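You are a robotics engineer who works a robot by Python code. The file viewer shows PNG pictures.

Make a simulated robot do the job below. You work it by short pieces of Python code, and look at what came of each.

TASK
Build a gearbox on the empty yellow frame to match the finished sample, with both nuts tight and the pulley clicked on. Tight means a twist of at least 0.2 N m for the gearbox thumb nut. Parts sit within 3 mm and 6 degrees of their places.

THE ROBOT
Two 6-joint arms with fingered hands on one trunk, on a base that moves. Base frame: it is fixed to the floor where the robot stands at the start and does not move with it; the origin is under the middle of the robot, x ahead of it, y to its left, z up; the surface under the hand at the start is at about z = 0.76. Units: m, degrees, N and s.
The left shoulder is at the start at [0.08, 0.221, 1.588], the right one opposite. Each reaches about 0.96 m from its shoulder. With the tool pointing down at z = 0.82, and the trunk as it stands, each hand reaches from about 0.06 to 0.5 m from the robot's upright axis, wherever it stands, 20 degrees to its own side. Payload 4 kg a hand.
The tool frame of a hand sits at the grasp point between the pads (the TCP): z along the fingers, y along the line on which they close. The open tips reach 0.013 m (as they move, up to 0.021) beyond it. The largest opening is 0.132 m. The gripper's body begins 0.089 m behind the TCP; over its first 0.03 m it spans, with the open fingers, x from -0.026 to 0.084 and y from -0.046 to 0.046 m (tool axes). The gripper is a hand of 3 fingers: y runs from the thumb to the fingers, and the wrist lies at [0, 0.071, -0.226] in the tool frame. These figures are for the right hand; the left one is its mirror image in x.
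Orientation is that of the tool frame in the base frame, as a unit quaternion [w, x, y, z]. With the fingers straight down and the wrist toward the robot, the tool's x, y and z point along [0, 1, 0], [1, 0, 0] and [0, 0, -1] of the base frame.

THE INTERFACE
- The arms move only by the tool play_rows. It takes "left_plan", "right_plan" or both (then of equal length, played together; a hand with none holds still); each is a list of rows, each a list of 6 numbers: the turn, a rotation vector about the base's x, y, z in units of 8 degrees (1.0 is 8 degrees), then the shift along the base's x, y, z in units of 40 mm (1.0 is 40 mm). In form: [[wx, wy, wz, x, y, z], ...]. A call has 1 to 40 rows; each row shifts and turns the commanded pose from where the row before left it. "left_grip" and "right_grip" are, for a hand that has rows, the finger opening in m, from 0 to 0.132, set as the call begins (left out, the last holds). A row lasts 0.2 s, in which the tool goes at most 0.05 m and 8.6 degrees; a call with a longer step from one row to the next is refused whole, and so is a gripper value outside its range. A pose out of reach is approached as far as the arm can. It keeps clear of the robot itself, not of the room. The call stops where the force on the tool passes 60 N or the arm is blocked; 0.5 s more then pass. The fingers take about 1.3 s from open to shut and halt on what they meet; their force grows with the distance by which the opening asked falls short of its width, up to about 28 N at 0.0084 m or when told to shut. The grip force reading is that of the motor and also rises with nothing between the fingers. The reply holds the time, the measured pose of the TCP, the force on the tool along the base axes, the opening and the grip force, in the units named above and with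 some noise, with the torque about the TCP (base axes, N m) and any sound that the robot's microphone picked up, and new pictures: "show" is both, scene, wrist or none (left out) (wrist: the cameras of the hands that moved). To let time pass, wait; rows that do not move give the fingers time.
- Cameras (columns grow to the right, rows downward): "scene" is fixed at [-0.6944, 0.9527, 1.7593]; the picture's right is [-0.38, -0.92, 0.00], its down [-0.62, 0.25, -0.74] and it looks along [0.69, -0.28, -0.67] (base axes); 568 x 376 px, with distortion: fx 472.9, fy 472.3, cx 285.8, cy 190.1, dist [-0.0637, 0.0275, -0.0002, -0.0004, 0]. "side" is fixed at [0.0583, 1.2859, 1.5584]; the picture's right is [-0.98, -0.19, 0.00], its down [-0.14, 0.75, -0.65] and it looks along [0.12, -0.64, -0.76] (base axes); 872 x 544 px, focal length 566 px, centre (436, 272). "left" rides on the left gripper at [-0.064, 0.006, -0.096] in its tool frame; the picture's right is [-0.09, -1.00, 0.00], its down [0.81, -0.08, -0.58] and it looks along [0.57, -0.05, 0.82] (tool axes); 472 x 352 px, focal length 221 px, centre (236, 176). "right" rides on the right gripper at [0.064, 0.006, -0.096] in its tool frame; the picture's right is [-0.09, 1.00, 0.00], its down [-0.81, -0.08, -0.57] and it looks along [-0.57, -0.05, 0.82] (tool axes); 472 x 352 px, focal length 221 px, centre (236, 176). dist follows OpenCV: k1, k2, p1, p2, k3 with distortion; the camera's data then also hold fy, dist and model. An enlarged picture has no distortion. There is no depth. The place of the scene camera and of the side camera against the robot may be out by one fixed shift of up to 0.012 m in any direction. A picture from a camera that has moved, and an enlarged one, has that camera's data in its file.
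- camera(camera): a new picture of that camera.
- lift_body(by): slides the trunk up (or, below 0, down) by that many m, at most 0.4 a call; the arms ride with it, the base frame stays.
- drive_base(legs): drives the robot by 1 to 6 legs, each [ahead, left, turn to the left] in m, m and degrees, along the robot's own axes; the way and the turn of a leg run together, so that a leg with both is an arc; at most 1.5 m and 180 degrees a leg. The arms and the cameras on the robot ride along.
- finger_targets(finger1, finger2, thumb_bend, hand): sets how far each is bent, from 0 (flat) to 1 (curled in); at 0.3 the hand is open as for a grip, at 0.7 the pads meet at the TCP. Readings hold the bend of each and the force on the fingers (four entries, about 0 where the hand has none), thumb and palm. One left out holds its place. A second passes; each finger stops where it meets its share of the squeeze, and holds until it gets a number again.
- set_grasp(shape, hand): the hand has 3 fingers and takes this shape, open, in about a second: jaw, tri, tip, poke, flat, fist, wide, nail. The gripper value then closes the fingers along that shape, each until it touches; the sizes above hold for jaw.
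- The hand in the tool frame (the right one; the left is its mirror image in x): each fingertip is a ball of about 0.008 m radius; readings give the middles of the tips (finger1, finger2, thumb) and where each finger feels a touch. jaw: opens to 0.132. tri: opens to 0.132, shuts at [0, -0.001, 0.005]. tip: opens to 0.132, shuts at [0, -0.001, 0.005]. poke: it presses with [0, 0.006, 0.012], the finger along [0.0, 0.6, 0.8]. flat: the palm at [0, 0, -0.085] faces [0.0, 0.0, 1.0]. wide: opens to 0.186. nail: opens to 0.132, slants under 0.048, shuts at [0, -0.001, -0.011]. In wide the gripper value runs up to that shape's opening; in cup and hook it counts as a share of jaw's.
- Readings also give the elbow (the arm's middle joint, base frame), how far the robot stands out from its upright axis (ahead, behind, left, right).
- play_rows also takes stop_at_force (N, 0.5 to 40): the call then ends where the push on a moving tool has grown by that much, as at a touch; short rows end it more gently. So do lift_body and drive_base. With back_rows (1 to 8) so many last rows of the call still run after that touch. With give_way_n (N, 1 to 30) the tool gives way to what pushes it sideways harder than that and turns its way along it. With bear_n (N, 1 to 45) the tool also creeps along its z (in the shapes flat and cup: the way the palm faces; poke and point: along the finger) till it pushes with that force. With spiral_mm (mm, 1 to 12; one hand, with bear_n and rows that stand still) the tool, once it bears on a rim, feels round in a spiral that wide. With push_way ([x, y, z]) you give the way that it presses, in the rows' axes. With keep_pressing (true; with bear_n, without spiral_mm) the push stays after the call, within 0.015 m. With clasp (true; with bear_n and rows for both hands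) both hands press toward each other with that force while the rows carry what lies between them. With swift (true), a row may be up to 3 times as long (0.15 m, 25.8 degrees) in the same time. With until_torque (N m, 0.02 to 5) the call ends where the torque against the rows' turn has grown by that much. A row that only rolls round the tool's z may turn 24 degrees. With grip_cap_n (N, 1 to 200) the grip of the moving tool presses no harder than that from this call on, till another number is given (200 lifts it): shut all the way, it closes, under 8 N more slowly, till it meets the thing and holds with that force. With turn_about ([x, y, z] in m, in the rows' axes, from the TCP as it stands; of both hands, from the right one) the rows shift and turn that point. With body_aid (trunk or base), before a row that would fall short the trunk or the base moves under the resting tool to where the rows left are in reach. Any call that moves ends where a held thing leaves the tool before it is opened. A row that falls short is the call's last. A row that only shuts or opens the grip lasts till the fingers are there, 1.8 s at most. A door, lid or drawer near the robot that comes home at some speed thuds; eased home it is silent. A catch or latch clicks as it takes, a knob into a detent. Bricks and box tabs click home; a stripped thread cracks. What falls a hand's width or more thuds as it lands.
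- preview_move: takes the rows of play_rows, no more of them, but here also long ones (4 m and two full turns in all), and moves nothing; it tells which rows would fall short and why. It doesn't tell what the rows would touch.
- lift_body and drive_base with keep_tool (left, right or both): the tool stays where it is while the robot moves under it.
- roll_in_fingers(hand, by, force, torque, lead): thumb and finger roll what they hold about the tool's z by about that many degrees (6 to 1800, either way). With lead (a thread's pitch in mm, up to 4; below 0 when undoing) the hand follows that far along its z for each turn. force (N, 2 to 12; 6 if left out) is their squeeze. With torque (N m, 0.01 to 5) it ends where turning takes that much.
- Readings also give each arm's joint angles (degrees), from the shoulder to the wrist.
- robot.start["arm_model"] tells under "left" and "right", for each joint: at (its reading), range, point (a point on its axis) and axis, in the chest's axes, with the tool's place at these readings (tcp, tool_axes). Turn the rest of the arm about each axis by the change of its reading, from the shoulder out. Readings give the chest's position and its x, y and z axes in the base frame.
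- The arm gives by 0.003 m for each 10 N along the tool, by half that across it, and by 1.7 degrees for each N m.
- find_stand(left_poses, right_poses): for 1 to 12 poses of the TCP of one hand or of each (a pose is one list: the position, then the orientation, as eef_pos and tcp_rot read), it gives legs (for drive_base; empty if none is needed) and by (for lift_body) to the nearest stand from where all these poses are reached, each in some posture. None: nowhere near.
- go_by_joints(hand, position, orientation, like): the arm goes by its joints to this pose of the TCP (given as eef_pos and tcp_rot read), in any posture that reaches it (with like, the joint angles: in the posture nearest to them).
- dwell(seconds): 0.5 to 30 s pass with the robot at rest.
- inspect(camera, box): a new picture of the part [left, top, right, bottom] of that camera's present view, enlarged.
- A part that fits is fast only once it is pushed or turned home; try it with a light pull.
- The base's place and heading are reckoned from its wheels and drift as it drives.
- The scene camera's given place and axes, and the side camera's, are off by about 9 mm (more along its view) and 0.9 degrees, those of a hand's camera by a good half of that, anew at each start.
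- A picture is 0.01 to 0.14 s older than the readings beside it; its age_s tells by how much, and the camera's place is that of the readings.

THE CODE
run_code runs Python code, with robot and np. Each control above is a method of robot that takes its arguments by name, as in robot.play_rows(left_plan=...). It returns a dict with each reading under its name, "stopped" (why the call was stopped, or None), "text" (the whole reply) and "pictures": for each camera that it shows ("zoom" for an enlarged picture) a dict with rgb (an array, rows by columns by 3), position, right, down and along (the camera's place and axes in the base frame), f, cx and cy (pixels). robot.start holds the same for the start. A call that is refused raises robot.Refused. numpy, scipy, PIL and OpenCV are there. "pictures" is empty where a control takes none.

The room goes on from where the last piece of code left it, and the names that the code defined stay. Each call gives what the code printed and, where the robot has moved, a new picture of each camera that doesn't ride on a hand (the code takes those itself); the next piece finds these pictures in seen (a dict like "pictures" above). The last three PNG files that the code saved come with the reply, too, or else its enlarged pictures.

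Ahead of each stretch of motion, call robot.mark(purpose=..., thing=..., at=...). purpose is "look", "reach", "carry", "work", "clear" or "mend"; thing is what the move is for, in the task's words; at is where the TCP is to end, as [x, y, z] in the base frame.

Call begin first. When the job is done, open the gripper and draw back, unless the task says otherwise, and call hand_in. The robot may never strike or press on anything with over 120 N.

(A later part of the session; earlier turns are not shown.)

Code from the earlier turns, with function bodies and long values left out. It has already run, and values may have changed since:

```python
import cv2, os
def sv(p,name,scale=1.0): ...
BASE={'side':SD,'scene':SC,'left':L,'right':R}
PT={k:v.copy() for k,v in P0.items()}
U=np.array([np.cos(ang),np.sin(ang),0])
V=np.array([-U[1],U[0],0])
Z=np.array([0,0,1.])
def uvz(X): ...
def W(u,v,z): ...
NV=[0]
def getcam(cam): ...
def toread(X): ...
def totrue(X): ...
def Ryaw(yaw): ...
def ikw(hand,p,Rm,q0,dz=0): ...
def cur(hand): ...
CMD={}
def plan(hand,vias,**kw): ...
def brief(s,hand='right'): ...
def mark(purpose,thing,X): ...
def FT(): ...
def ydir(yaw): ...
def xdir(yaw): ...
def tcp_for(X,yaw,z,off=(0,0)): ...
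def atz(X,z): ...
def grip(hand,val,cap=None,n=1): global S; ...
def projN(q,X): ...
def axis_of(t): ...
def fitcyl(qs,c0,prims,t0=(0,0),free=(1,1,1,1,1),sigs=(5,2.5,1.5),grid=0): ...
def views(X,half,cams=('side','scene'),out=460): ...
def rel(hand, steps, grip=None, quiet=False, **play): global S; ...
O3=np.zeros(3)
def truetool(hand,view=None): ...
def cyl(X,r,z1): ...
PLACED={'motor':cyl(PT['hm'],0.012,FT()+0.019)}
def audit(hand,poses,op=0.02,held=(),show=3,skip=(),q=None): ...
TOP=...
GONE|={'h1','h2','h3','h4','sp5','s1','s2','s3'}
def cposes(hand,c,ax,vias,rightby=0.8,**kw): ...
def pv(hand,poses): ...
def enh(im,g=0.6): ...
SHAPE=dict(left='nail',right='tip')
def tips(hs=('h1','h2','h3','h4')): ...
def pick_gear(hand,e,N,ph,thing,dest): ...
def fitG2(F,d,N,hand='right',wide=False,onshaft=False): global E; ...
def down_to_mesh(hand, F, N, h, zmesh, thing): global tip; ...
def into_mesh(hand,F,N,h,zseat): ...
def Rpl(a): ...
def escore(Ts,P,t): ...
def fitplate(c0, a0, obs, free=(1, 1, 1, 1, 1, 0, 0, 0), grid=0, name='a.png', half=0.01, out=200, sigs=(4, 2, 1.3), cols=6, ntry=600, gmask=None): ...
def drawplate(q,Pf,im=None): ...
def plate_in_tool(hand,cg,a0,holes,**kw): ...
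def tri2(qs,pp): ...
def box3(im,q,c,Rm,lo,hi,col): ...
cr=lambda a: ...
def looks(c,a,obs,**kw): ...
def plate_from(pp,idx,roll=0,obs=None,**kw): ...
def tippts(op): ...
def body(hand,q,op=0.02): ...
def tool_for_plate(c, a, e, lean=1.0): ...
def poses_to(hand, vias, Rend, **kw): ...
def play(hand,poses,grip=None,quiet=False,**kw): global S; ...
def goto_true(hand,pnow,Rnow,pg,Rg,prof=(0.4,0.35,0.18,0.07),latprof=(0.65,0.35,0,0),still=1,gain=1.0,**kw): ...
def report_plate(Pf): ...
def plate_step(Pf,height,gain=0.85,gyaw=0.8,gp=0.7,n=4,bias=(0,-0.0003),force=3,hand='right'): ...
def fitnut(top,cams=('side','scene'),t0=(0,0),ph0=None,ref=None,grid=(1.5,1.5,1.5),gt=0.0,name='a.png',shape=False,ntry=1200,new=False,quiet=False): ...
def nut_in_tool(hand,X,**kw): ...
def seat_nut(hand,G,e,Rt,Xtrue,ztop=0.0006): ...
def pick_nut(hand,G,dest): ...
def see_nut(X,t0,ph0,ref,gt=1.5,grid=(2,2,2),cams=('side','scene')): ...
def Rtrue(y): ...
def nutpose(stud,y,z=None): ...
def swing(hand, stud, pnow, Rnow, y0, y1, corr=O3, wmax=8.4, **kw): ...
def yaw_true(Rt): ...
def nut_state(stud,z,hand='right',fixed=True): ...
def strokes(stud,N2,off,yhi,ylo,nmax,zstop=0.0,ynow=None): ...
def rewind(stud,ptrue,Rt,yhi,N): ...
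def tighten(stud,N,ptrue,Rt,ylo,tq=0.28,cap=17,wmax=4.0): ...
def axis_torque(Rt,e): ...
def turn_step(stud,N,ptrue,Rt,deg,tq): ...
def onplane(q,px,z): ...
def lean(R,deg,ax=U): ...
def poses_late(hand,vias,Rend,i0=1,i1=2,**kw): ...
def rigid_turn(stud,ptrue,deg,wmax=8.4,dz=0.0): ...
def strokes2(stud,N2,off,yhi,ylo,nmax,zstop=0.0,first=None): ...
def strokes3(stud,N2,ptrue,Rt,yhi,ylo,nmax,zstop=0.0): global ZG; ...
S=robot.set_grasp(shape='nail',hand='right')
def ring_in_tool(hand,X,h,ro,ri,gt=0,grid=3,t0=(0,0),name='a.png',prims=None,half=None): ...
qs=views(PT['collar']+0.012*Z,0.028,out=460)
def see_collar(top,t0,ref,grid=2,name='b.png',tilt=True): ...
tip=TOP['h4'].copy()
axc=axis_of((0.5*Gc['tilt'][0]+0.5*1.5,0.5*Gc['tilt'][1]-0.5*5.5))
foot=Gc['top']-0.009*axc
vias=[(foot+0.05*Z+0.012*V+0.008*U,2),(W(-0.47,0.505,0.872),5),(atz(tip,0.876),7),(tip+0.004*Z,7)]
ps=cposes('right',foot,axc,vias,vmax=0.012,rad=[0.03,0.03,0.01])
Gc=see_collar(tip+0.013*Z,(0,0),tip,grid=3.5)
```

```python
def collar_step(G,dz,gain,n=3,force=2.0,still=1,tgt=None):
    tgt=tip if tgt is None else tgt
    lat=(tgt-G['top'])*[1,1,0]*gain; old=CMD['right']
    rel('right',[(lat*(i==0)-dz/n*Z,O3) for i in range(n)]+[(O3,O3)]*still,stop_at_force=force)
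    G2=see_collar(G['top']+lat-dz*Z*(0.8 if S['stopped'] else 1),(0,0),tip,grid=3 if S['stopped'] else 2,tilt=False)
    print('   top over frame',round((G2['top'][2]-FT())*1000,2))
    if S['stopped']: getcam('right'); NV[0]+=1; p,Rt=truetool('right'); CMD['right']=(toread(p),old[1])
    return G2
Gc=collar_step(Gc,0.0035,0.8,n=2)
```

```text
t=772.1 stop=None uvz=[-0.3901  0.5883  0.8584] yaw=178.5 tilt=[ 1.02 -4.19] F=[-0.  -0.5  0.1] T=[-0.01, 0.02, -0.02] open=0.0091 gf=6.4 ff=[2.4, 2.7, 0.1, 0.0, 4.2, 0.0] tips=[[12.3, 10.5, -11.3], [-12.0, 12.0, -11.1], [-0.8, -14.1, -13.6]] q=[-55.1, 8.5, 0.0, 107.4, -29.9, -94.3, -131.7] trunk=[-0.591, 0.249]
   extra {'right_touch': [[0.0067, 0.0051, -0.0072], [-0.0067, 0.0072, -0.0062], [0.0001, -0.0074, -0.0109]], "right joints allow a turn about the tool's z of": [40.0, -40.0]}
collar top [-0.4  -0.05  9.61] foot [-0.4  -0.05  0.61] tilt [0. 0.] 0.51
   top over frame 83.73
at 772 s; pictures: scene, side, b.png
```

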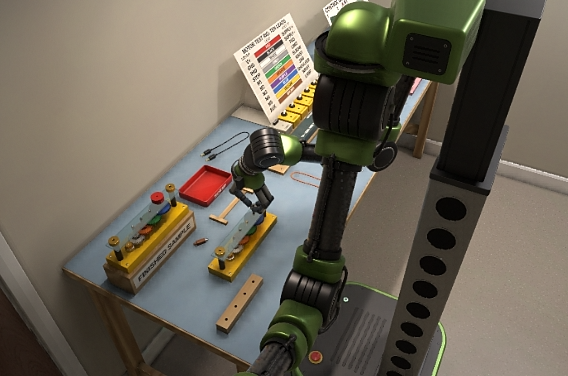

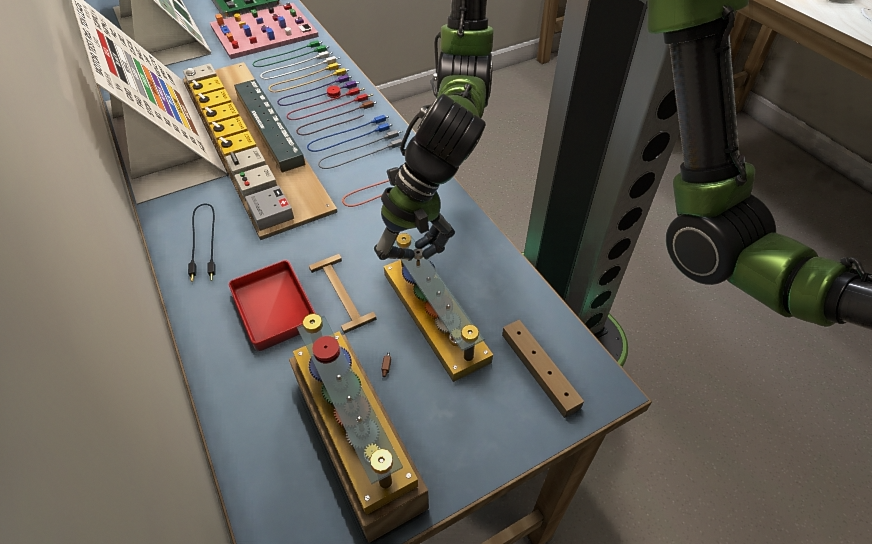

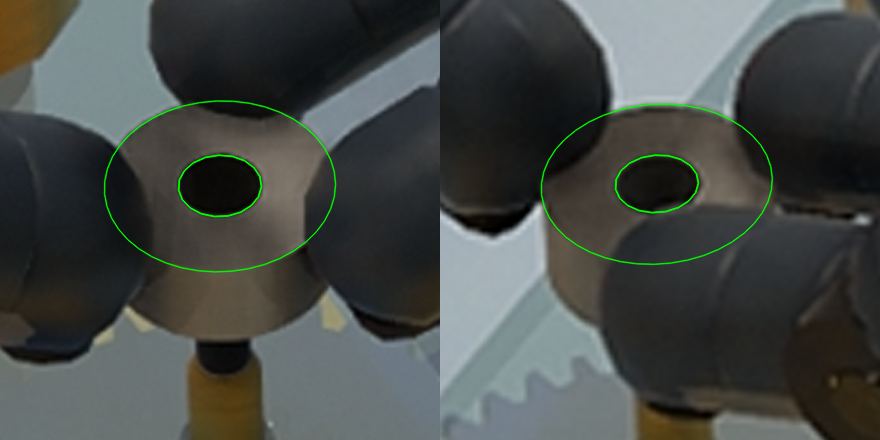

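```python
mark('carry','collar',cur('right')[:3]-0.019*Z)
Gc=collar_step(Gc,0.0098,0.7,n=4)
```

```text
t=773.4 stop=None uvz=[-0.3894  0.5893  0.8484] yaw=178.5 tilt=[ 1.02 -4.19] F=[-0.4  0.  -0.1] T=[0.0, 0.01, -0.03] open=0.0083 gf=5.9 ff=[2.5, 3.0, 0.1, 0.1, 4.4, 0.0] tips=[[12.3, 10.5, -11.3], [-12.0, 12.0, -11.1], [0.3, -13.4, -12.3]] q=[-55.0, 7.9, 0.0, 106.3, -29.8, -92.8, -130.9] trunk=[-0.591, 0.249]
   extra {'right_touch': [[0.0068, 0.0044, -0.007], [-0.0071, 0.0063, -0.005], [0.0009, -0.0084, -0.0098]], "right joints allow a turn about the tool's z of": [40.0, -40.0]}
collar top [ 0.26  0.58 -1.36] foot [  0.26   0.58 -10.36] tilt [0. 0.] 0.52
   top over frame 72.76
at 773 s; pictures: scene, side, b.png
```

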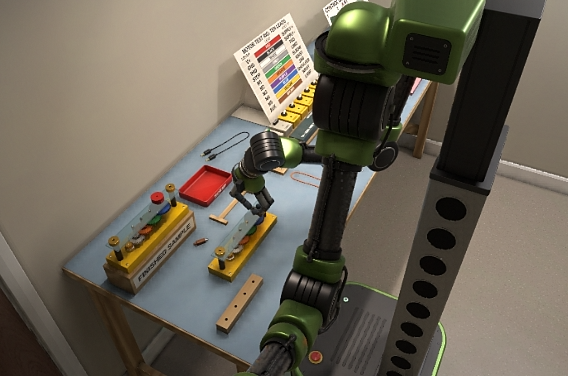

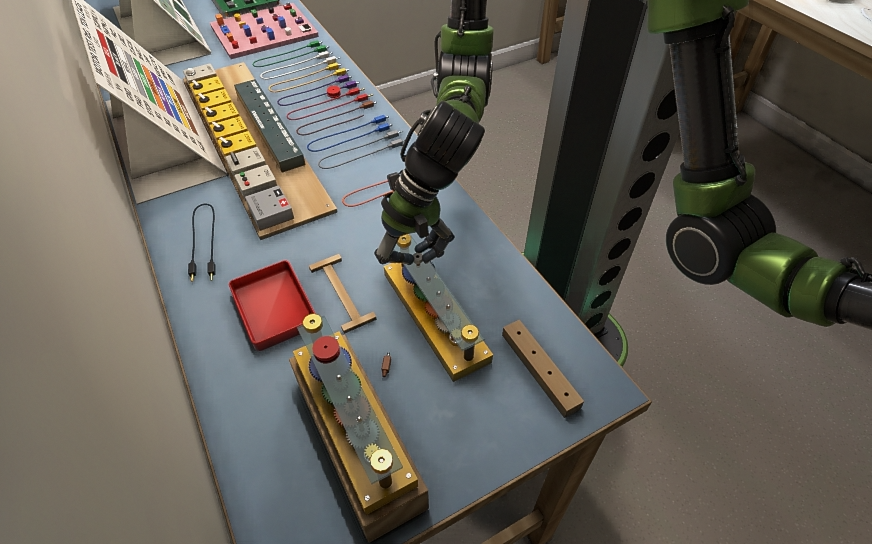

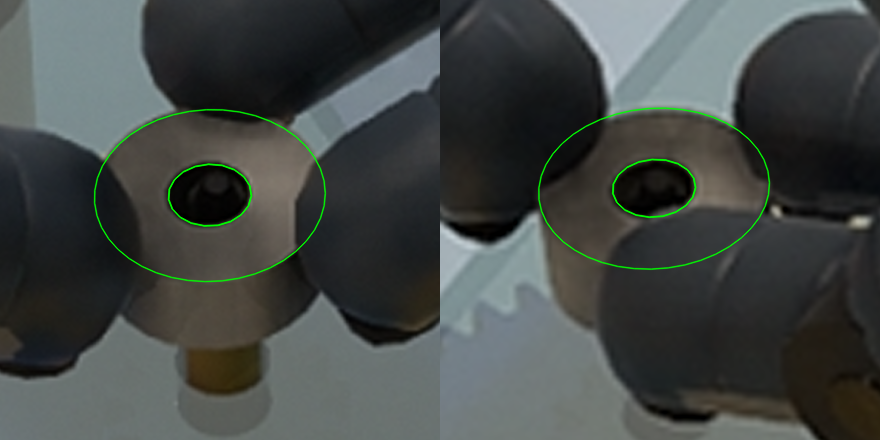

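```python
Gc=collar_step(Gc,0.0085,0.5,n=5,force=2.0)
```

```text
t=774.8 stop=None uvz=[-0.3886  0.589   0.84  ] yaw=178.5 tilt=[ 1.02 -4.19] F=[-0.7 -0.2  0.4] T=[0.03, 0.0, 0.0] open=0.0083 gf=6.0 ff=[2.2, 3.4, 0.1, 0.0, 4.4, 0.0] tips=[[12.3, 10.5, -11.3], [-12.0, 12.0, -11.1], [0.3, -13.4, -12.3]] q=[-55.0, 7.5, 0.0, 105.5, -29.8, -91.8, -130.3] trunk=[-0.591, 0.249]
   extra {'right_touch': [[0.0068, 0.0054, -0.0052], [-0.0066, 0.0057, -0.0052], [0.0011, -0.008, -0.0103]], "right joints allow a turn about the tool's z of": [40.0, -40.0]}
collar top [ 0.91  0.38 -8.96] foot [  0.91   0.38 -17.96] tilt [0. 0.] 0.41
   top over frame 65.16
at 775 s; pictures: scene, side, b.png
```

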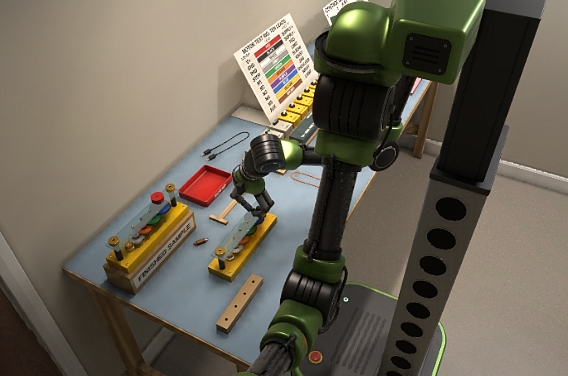

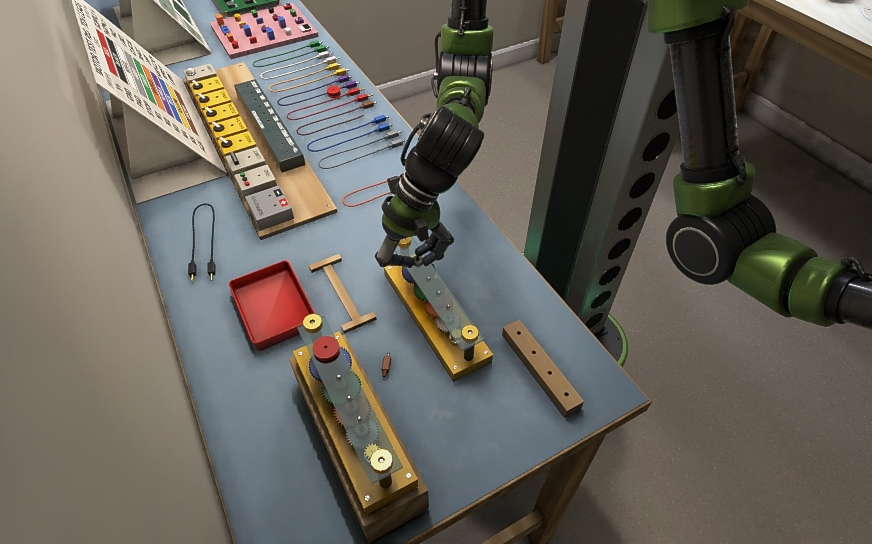

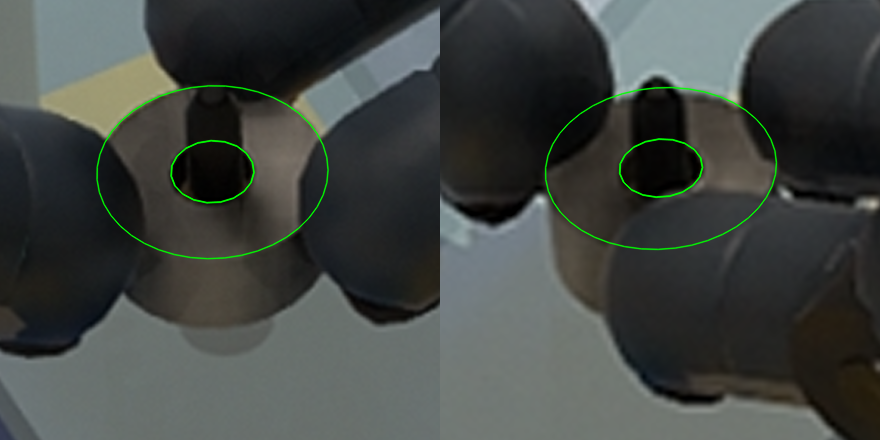

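```python
mark('clear','collar',cur('right')[:3]+0.035*Z)
grip('right',0.028)
Gc=see_collar(atz(tip,FT()+0.063),(0,0),tip,grid=2,tilt=False); print('top over frame',(Gc['top'][2]-FT())*1000)
qs=views(PT['pulley']-0.005*Z,0.075,out=600); sv(np.hstack([enh(q['rgb'],.75) for q in qs]),'a.png')
print(uvz(PT['pulley']))
```

```text
t=775.9 stop=None uvz=[-0.3884  0.5888  0.8399] yaw=178.5 tilt=[ 1.02 -4.19] F=[-0.4  0.1 -0.4] T=[0.01, 0.04, -0.01] open=0.0267 gf=0.2 ff=[0.0, 0.2, 0.1, 0.0, 0.0, 0.1] tips=[[12.7, 20.1, -11.4], [-12.2, 21.2, -10.3], [-0.9, -23.3, -12.3]] q=[-55.0, 7.4, 0.0, 105.5, -29.8, -91.8, -130.2] trunk=[-0.591, 0.249]
   extra {'left_mean force': [-0.01, 0.2, 0.16], 'right_mean force': [-0.31, 0.07, 0.01], "right joints allow a turn about the tool's z of": [40.0, -40.0]}
collar top [ -0.06   0.25 -12.31] foot [ -0.06   0.25 -21.31] tilt [0. 0.] 0.53
top over frame 61.80674095098615
[0.2724 0.4838 0.7747]
at 776 s; pictures: scene, side, b.png, a.png
```

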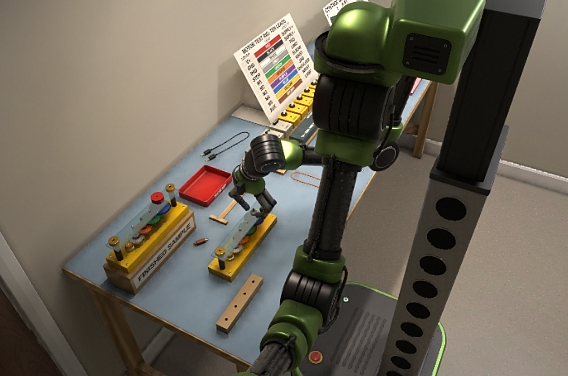

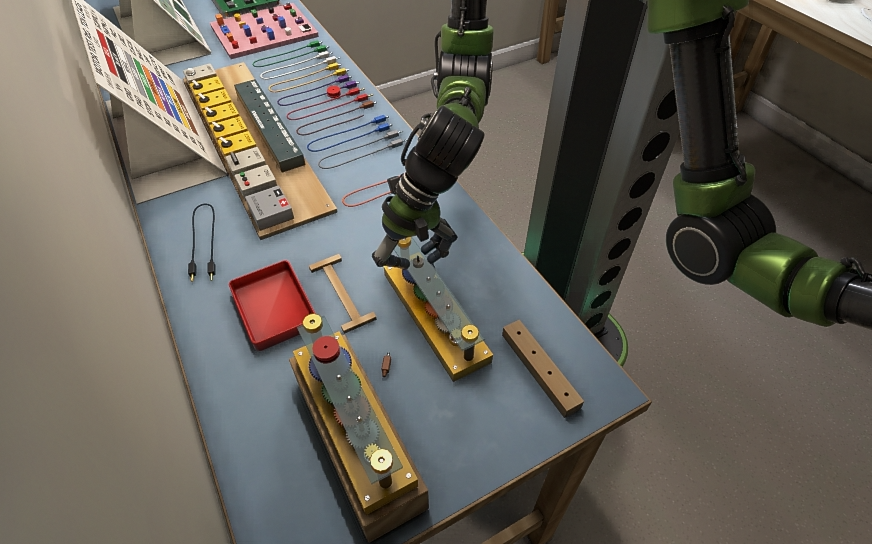

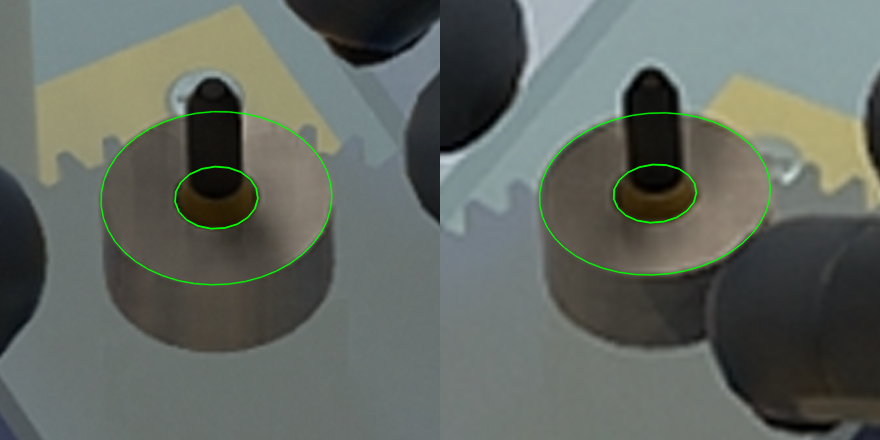

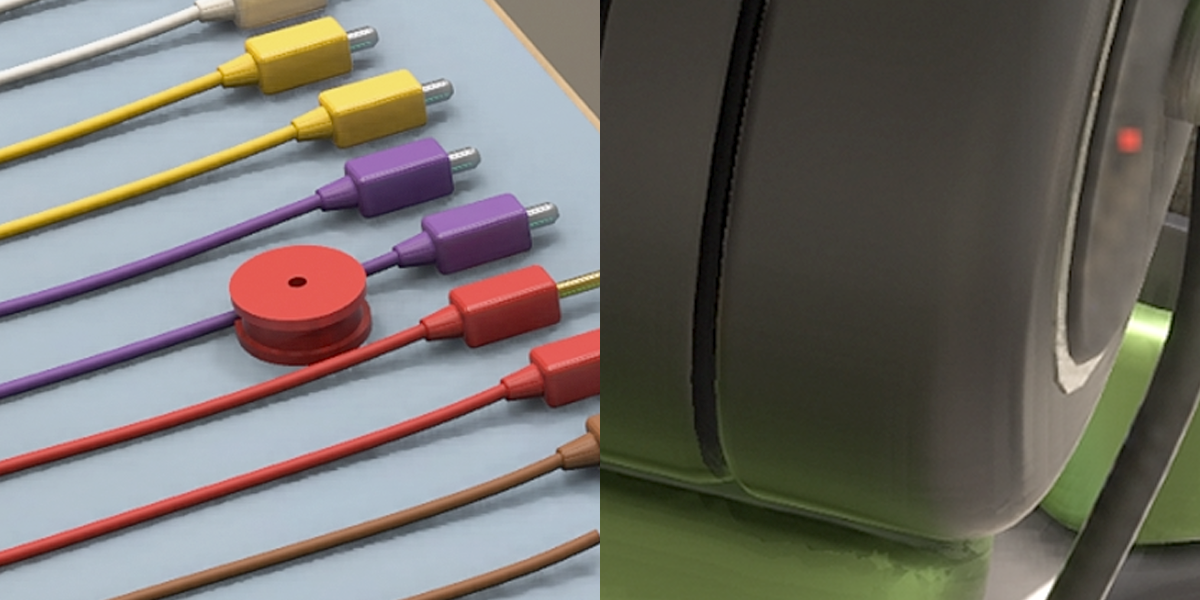

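```python
PLACED['collar']=cyl(tip,0.009,FT()+0.062); GONE|={'collar'}
q=qs[0]; n=600; half=0.075
gu,gv=np.meshgrid(np.linspace(-half,half,n),np.linspace(half,-half,n))
Xg=atz(PT['pulley'],0.7632)+gu[...,None]*U+gv[...,None]*V
q=views(PT['pulley']-0.011*Z,0.09,('side',),out=700)[0]
pp=projN(q,Xg.reshape(-1,3)).reshape(n,n,2).astype(np.float32)
im=cv2.remap(enh(q['rgb'],.75),pp[...,0]-.5,pp[...,1]-.5,cv2.INTER_LINEAR)
px=lambda u,v:(int(round((u+half)/2/half*n)),int(round((half-v)/2/half*n)))
cv2.circle(im,px(0,0),int(0.017/2/half*n),(255,255,255),1)
for y,col in((20,(0,255,0)),(50,(0,0,255)),(80,(0,255,255))):
    for a,b in((0.012,0.027),(-0.012,0.027),(0,-0.031)):
        d=uvz(a*xdir(y)+b*ydir(y)); cv2.circle(im,px(d[0],d[1]),int(0.005/2/half*n),col,1)
sv(im,'a.png')
Fp=fitcyl(views(PT['pulley']-0.005*Z,0.026,('side',),out=600),PT['pulley'],[('circ',0,2.35),('circ',0,17),('front',-14,17)],free=(1,1,0,0,0),grid=2); print((uvz(Fp['c']-PT['pulley'])*1000).round(2),Fp['score']); sv(Fp['ims'][0],'b.png')
SHAPE['right']='tip'
for y in (0,10,20,35,50,65,80,95,110):
    P=tcp_for(PT['pulley'],y,0.776,(0,0.002)); q1=np.array([20,10,0,90,-20,-90,-60.])
    for _ in range(3): q1,er=ikw('right',toread(P),Ryaw(y),q1)
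    print('yaw',y,end=' '); audit('right',[(toread(P),Ryaw(y))],0.044,skip=('table',),q=q1)
SHAPE['right']='nail'
```

```text
[-0.22  0.01  0.  ] 0.5202636688009219
yaw 0 0 [0.272 0.482 0.776] [  52    5    0   97  -37 -115  -66] dq 0 0.0561 (69, 'rig', 10)  other arm 487
yaw 10 0 [0.273 0.482 0.776] [  51    3    0   99  -40 -115  -75] dq 0 0.0197 (77, 'rig', 10)  other arm 479
yaw 20 0 [0.273 0.482 0.776] [  50    2    0  101  -41 -112  -83] dq 0 0.0 (81, 'rig', 10)  other arm 472
yaw 35 0 [0.273 0.482 0.776] [  49   -1    0  104  -41 -103  -94] dq 0 0.0 (84, 'rig', 10)  other arm 461
yaw 50 0 [0.274 0.482 0.776] [  50   -4    0  106  -40  -94 -105] dq 0 0.0 (90, 'rig', 10)  other arm 449
yaw 65 0 [0.274 0.483 0.776] [  50   -6    0  109  -36  -85 -118] dq 0 0.0 (99, 'rig', 10)  other arm 438
yaw 80 0 [0.274 0.483 0.776] [  52   -8    0  111  -30  -76 -131] dq 0 0.0 (111, 'rig', 10)  other arm 428
yaw 95 0 [0.274 0.484 0.776] [  55  -10    0  113  -21  -68 -148] dq 0 0.0 (124, 'rig', 10)  other arm 419
yaw 110 0 [0.274 0.484 0.776] [  58  -11    0  114   -9  -64 -166] dq 0 0.0 (114, 'rig', 17)  other arm 414
at 776 s; pictures: a.png, b.png
```

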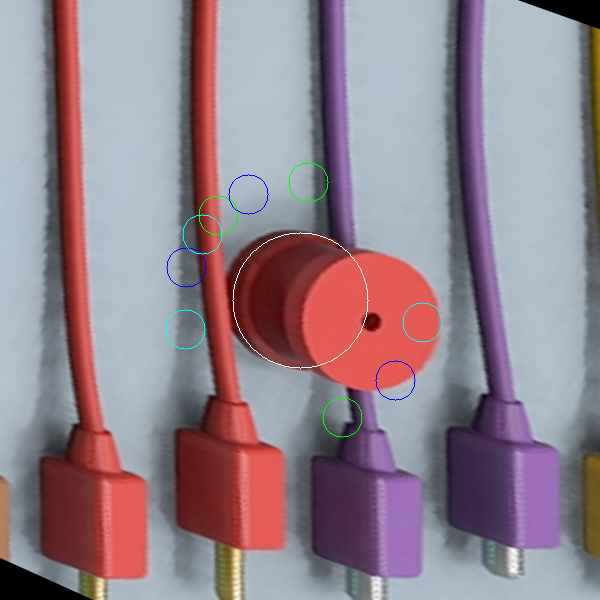

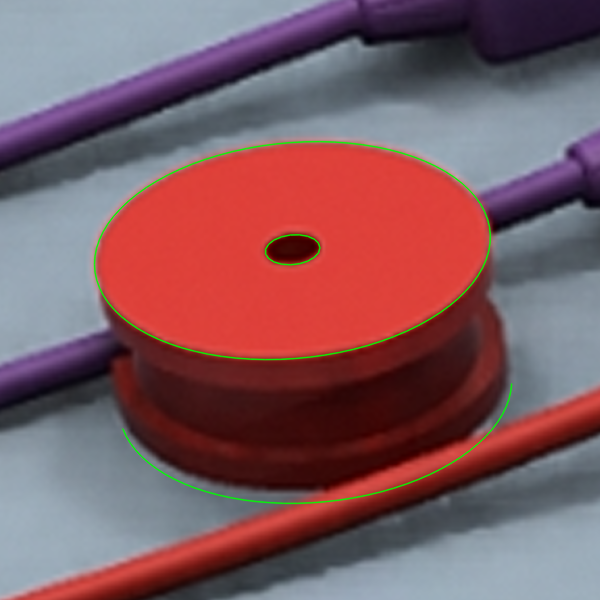

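```python
PT['pulley']=Fp['c'].copy()
hovP=tcp_for(PT['pulley'],60,PT['pulley'][2]+0.036,(0,0.0015))
c0=cur('right'); print(uvz(c0[:3]),c0[3])
p0r,R0r=CMD['right']
up=[(p0r+0.008*Z,R0r),(p0r+0.024*Z,R0r)]
CMD['right']=up[-1]
viasP=[(c0[:3]+0.05*Z,c0[3]),(W(-0.30,0.60,0.895),165),(W(-0.11,0.595,0.885),130),(W(0.12,0.545,0.875),88),(atz(hovP,0.85),60),(hovP,60)]
ps=up+plan('right',viasP,vmax=0.042,rad=[0.012,0.05,0.08,0.08,0.03])
CMD['right']=(p0r,R0r)
print(len(ps),pv('right',ps)); audit('right',ps,0.028,show=2,skip=('table',))
```

```text
[-0.3896  0.5889  0.8397] 179.97089355312266
22 every row is in reach
0 [-0.39   0.589  0.848] [ -55    8    0  105  -29  -92 -132] dq 2 0.0 (8, 'collar', 10)  other arm 201
2 [-0.389  0.589  0.884] [ -55   10    0  109  -30  -97 -135] dq 3 0.0 (29, 'sh4', 10)  other arm 190
4 [-0.312  0.598  0.894] [ -48    5    0  118  -34 -103 -132] dq 4 0.0 (41, 'nB', 5)  other arm 230
6 [-0.233  0.598  0.891] [ -41   -2    0  125  -37 -106 -129] dq 4 0.0 (77, 'nB', 6)  other arm 275
8 [-0.155  0.595  0.887] [ -31   -7    0  129  -39 -107 -125] dq 5 0.0 (80, 'rig', 11)  other arm 326
10 [-0.077  0.587  0.884] [ -19  -11    0  133  -40 -107 -123] dq 6 0.0 (67, 'rig', 10)  other arm 382
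12 [0.001 0.571 0.88 ] [  -4  -14    0  134  -40 -105 -123] dq 8 0.0 (75, 'rig', 10)  other arm 436
14 [0.079 0.553 0.876] [  13  -14    0  133  -40 -103 -123] dq 8 0.0 (82, 'rig', 5)  other arm 430
16 [0.155 0.53  0.869] [  29  -11    0  130  -39 -100 -124] dq 8 0.0 (92, 'rig', 5)  other arm 425
18 [0.229 0.501 0.857] [  43   -7    0  123  -38  -98 -123] dq 7 0.0 (103, 'rig', 7)  other arm 437
20 [0.273 0.483 0.823] [  50   -4    0  115  -38  -94 -118] dq 4 0.0 (100, 'rig', 7)  other arm 447
21 [0.273 0.483 0.811] [  50   -5    0  113  -37  -92 -117] dq 2 0.0 (97, 'rig', 7)  other arm 445
at 776 s; pictures: scene, side
```

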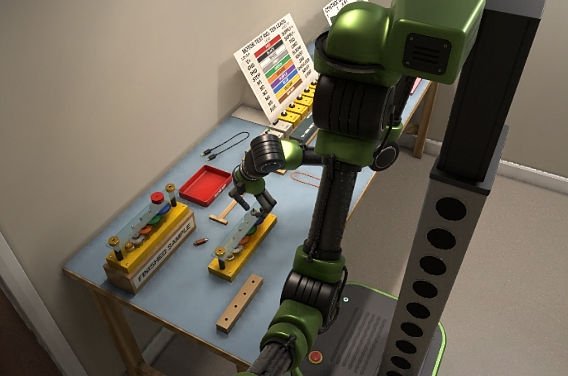

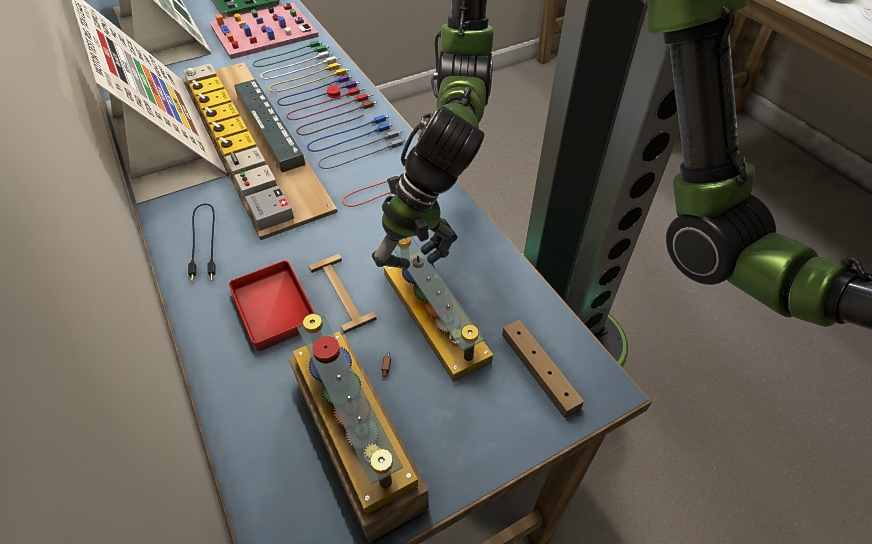

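```python
mark('reach','pulley',hovP)
play('right',ps)
if not S['stopped']:
    S=robot.set_grasp(shape='tip',hand='right'); SHAPE['right']='tip'; brief(S)
PULP=[('circ',0,2.35),('circ',0,17),('front',-2.6,17)]
Fc,e,p,Rt=ring_in_tool('right',PT['pulley'],14,17,2.35,prims=PULP,grid=4,half=0.03)
sv(BASE['right'],'right.png',2)
tips(('h4',))
```

```text
22 rows
t=780.8 stop=None uvz=[0.2744 0.4817 0.811 ] yaw=58.9 tilt=[0.4  0.56] F=[ 0.7 -0.2  0.8] T=[0.01, 0.0, 0.01] open=0.0268 gf=0.1 ff=[0.0, 0.1, 0.1, 0.0, 0.0, 0.0] tips=[[11.8, 22.7, -11.9], [-11.6, 21.5, -10.0], [-0.9, -23.3, -12.3]] q=[50.4, -4.7, 0.0, 113.5, -37.3, -92.3, -116.0] trunk=[-0.591, 0.249]
   extra {"right joints allow a turn about the tool's z of": [30.0, -50.0]}
t=781.7 stop=None uvz=[0.2744 0.4821 0.8109] yaw=58.9 tilt=[0.49 0.49] F=[-0.7  0.6  0.9] T=[0.0, 0.02, -0.01] open=0.1308 gf=0.1 ff=[0.1, 0.0, 0.1, 0.0, 0.0, 0.0] tips=[[11.9, 73.5, 5.0], [-12.4, 72.5, 6.4], [-0.9, -72.2, 4.3]] q=[50.4, -4.8, 0.0, 113.5, -37.4, -92.3, -115.9] trunk=[-0.591, 0.249]
   in tool [ 0.51  2.35 36.53] axis in tool [-0.52 -0.2 ] tilt [0. 0.] off [ 0.71 -0.26 -0.79] score 0.7
h4 [ 0.42 -0.38 74.1 ] 0.57
at 782 s; pictures: scene, side, a.png, right.png, b.png
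```

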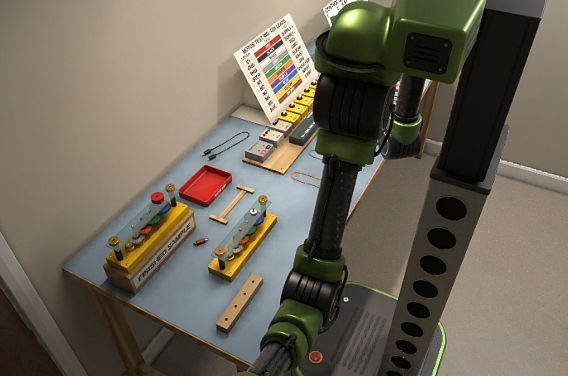

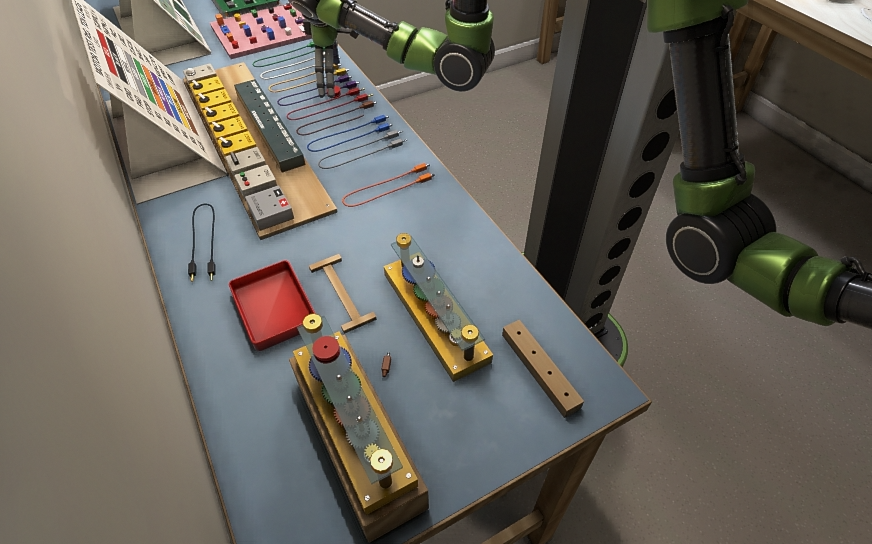

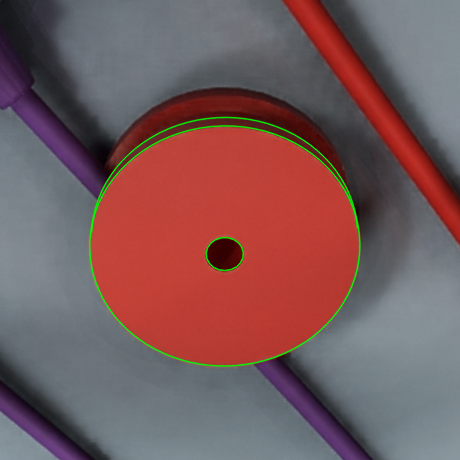

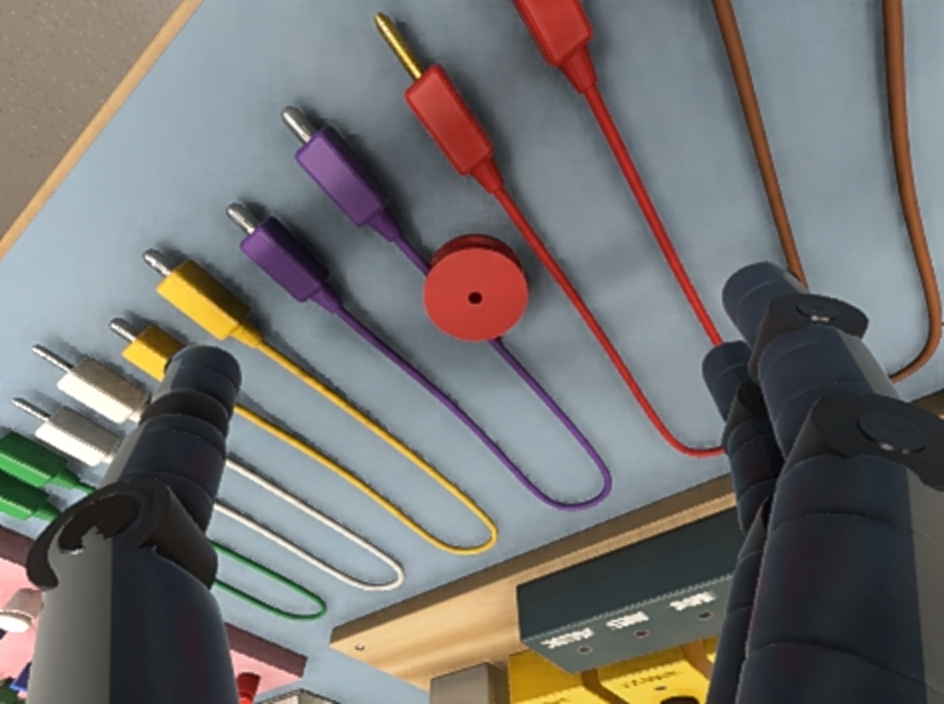

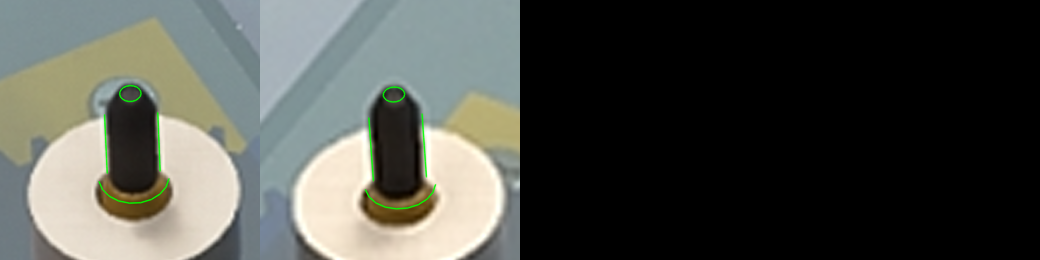

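```python
tgt=np.array([0,0.0015,0.0022]); w=np.cross(Rt[:,2],-Z)*0.7
d=Rt@e-Rtrue(yaw_true(Rt))@tgt; print(uvz(d)*1000); d[:2]*=0.85
pr=np.array([2,3,3,4.5,7,7,5,2.5]); pr/=pr.sum(); la=[0.4,0.3,0.3,0,0,0,0,0]
mark('reach','pulley',cur('right')[:3]+d)
rel('right',[(d*[a,a,b],w*a) for a,b in zip(la,pr)]+[(O3,O3)],grip=0.043,stop_at_force=3)
Fc,e,p,Rt=ring_in_tool('right',PT['pulley'],14,17,2.35,prims=PULP,grid=3,half=0.035)
qs=views(PT['pulley']-0.004*Z,0.04,('side',),out=600); sv(enh(qs[0]['rgb'],.6),'b.png')
```

```text
[ -0.709    0.2146 -34.3432]
t=783.8 stop=None uvz=[0.2739 0.4836 0.778 ] yaw=58.9 tilt=[0.13 0.19] F=[ 0.2 -0.3  0.2] T=[0.01, 0.01, 0.0] open=0.0437 gf=0.1 ff=[0.0, 0.1, 0.0, 0.1, 0.1, 0.0] tips=[[12.4, 29.2, 4.9], [-12.6, 29.9, 4.5], [-0.3, -30.2, 4.3]] q=[50.3, -5.5, 0.0, 108.6, -37.3, -88.2, -112.7] trunk=[-0.591, 0.249]
   extra {"right joints allow a turn about the tool's z of": [40.0, -50.0]}
   in tool [-0.16  1.41  3.03] axis in tool [-0.27 -0.08] tilt [0. 0.] off [ 0.15  0.24 -0.98] score 0.67
at 784 s; pictures: scene, side, a.png, b.png
```

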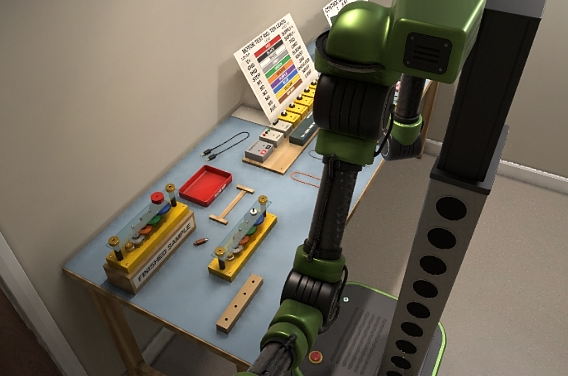

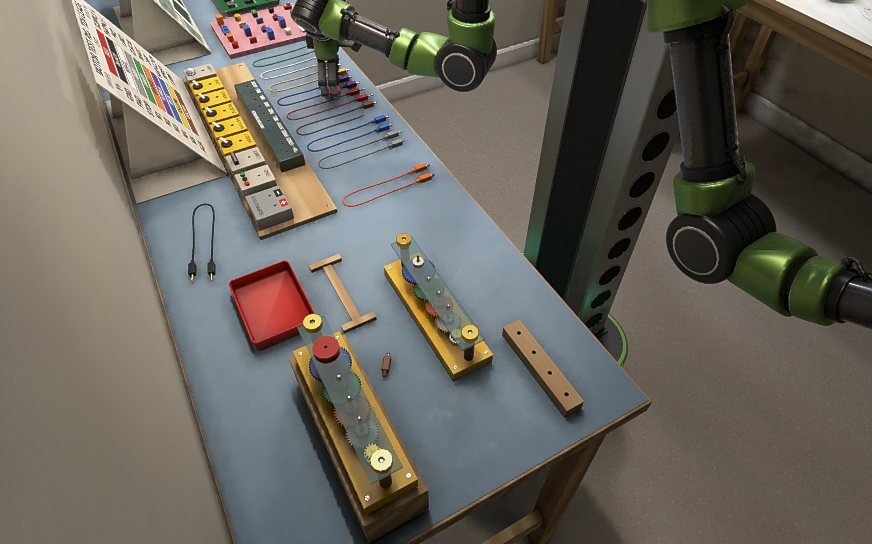

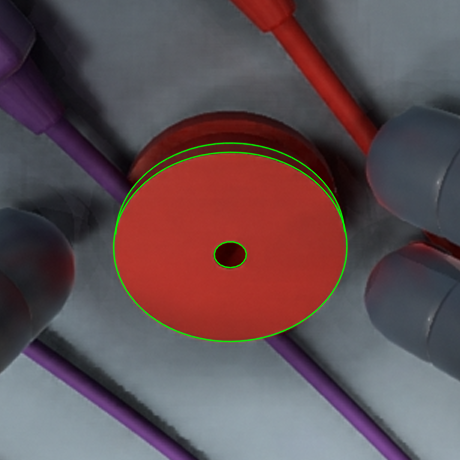

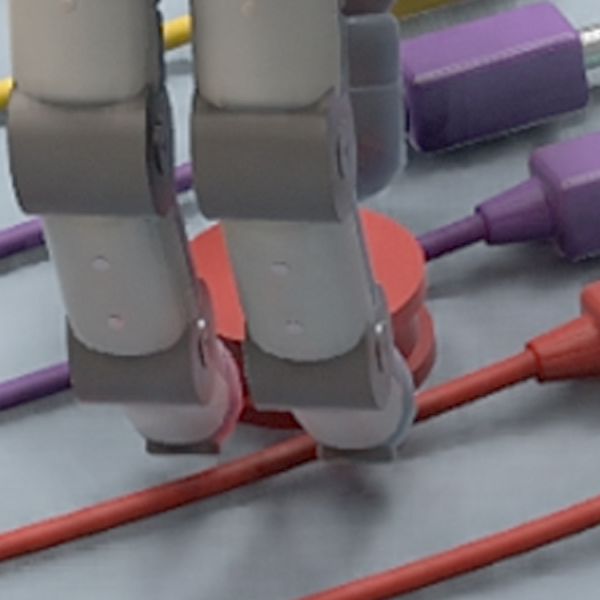

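```python
old=CMD['right']
rel('right',[(-0.0015*Z,O3),(-0.0011*Z,O3),(O3,O3)],stop_at_force=2.5)
Fc,e,p,Rt=ring_in_tool('right',PT['pulley'],14,17,2.35,prims=PULP,grid=3,half=0.035)
if e[2]<0.0016:
    grip('right',0.0,cap=8)
    Fc,e,p,Rt=ring_in_tool('right',PT['pulley'],14,17,2.35,prims=PULP+[('front',-14,17)],grid=2,gt=1,half=0.03)
    if CMD['right'] is None: CMD['right']=(toread(p),old[1])
qs=views(PT['pulley']-0.004*Z,0.04,('side',),out=600); sv(enh(qs[0]['rgb'],.6),'b.png')
```

```text
t=785.2 stop=None uvz=[0.2741 0.4837 0.7745] yaw=59.0 tilt=[0.2  0.28] F=[ 0.3 -0.1  1.9] T=[0.04, 0.03, 0.01] open=0.0437 gf=0.0 ff=[1.4, 0.2, 0.0, 0.0, 0.1, 0.0] tips=[[12.4, 29.2, 4.9], [-12.6, 29.9, 4.5], [-0.3, -30.2, 4.3]] q=[50.2, -5.5, 0.0, 108.1, -37.4, -87.8, -112.3] trunk=[-0.591, 0.249]
   extra {'right_touch': [[0.0125, 0.0289, 0.014], None, None], "right joints allow a turn about the tool's z of": [40.0, -50.0]}
   in tool [ 0.42  1.15 -0.05] axis in tool [-0.26  0.1 ] tilt [0. 0.] off [ 0.54 -0.23  0.57] score 0.67
t=786.1 stop=None uvz=[0.2739 0.4832 0.7746] yaw=58.9 tilt=[0.2  0.28] F=[ 1.2 -0.9  2.6] T=[-0.03, 0.01, -0.04] open=0.0302 gf=0.0 ff=[0.1, 1.7, 0.0, 0.0, 2.3, 0.0] tips=[[12.9, 22.0, 4.8], [-12.0, 21.4, 5.1], [-0.5, -24.1, 3.2]] q=[50.2, -5.5, 0.0, 108.2, -37.4, -87.8, -112.3] trunk=[-0.591, 0.249]
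   extra {'left_mean force': [0.34, 0.04, -0.29], 'right_mean force': [0.07, 0.05, 2.12], 'right_touch': [None, [-0.0087, 0.0195, 0.0105], [0.0046, -0.0234, 0.0103]], "right joints allow a turn about the tool's z of": [40.0, -50.0]}
   in tool [-0.63  0.72  0.95] axis in tool [ 1.5  -0.35] tilt [-0.73 -1.67] off [ 2.21 -0.27 -0.55] score 0.65
at 786 s; pictures: scene, side, a.png, b.png
```

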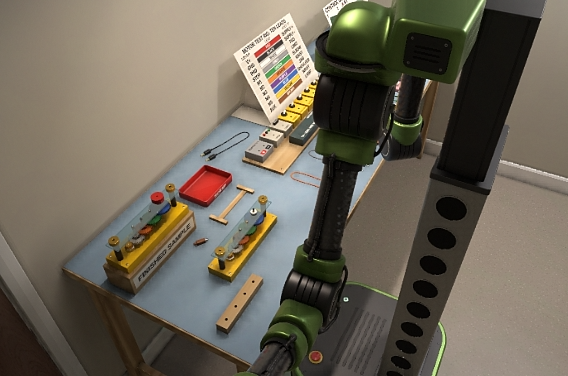

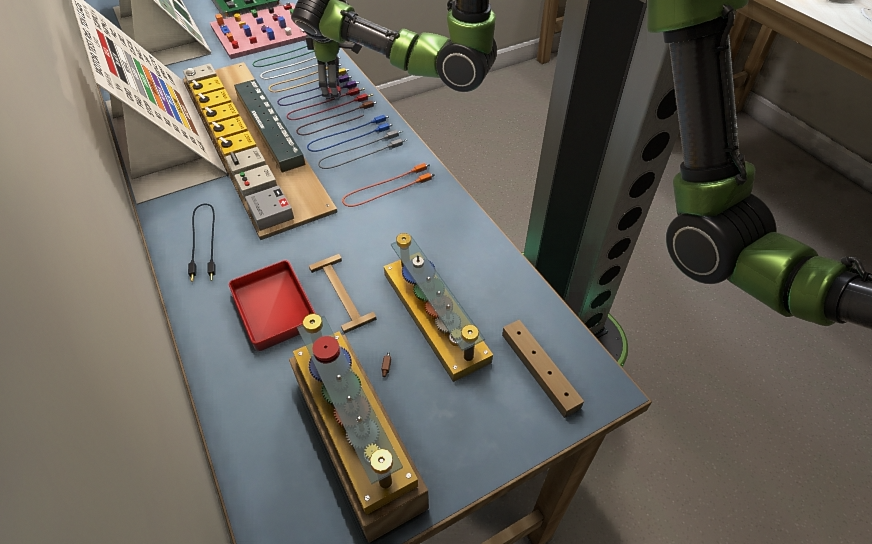

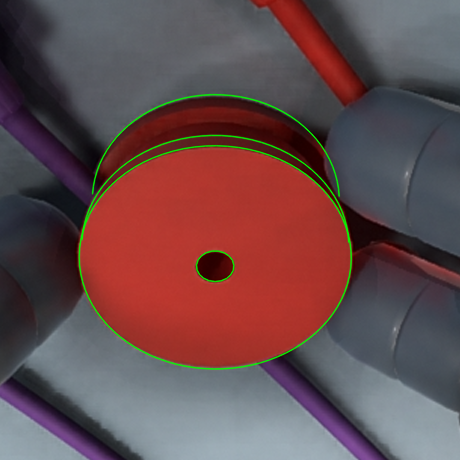

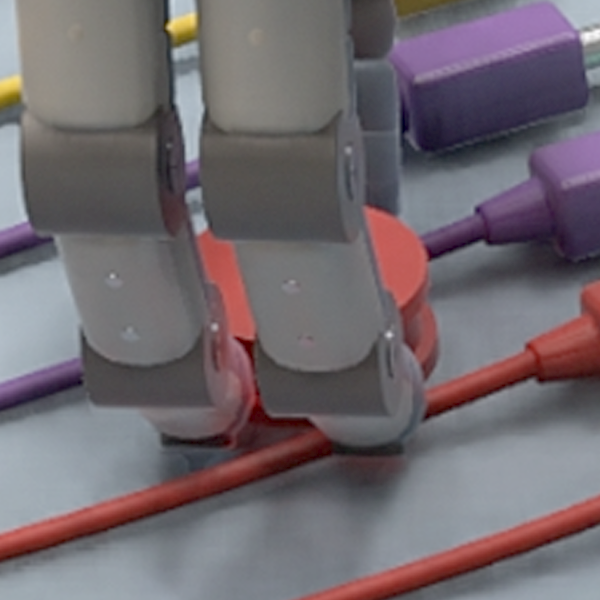

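```python
rel('right',[(0.0006*Z,O3)]+[(O3,O3)]*3,grip=0.0,grip_cap_n=8)
Fc,e,p,Rt=ring_in_tool('right',PT['pulley'],14,17,2.35,prims=PULP+[('front',-14,17)],grid=2.5,gt=1,half=0.03)
qs=views(PT['pulley']-0.004*Z,0.04,('side',),out=600); sv(enh(qs[0]['rgb'],.6),'b.png')
```

```text
t=787.0 stop=None uvz=[0.2734 0.4828 0.7743] yaw=59.0 tilt=[0.04 0.25] F=[-0.9 -0.2  1.2] T=[0.06, 0.0, 0.0] open=0.0281 gf=7.8 ff=[3.1, 5.0, 0.0, 0.1, 6.6, 0.0] tips=[[12.4, 21.2, 4.3], [-11.2, 21.0, 5.5], [-0.2, -21.8, 3.3]] q=[50.2, -5.5, 0.0, 108.2, -37.3, -87.8, -112.3] trunk=[-0.591, 0.249]
   extra {'left_mean force': [0.26, 0.02, -0.26], 'right_mean force': [-0.07, 0.17, 1.74], 'right_touch': [[0.0084, 0.0158, 0.0016], [-0.009, 0.0159, 0.0057], [0.0012, -0.0153, 0.003]], "right joints allow a turn about the tool's z of": [40.0, -50.0]}
   in tool [-0.41  1.21 -0.06] axis in tool [ 3.4  -1.22] tilt [-0.81 -3.8 ] off [ 0.14  0.15 -0.9 ] score 0.59
at 787 s; pictures: scene, side, a.png, b.png
```

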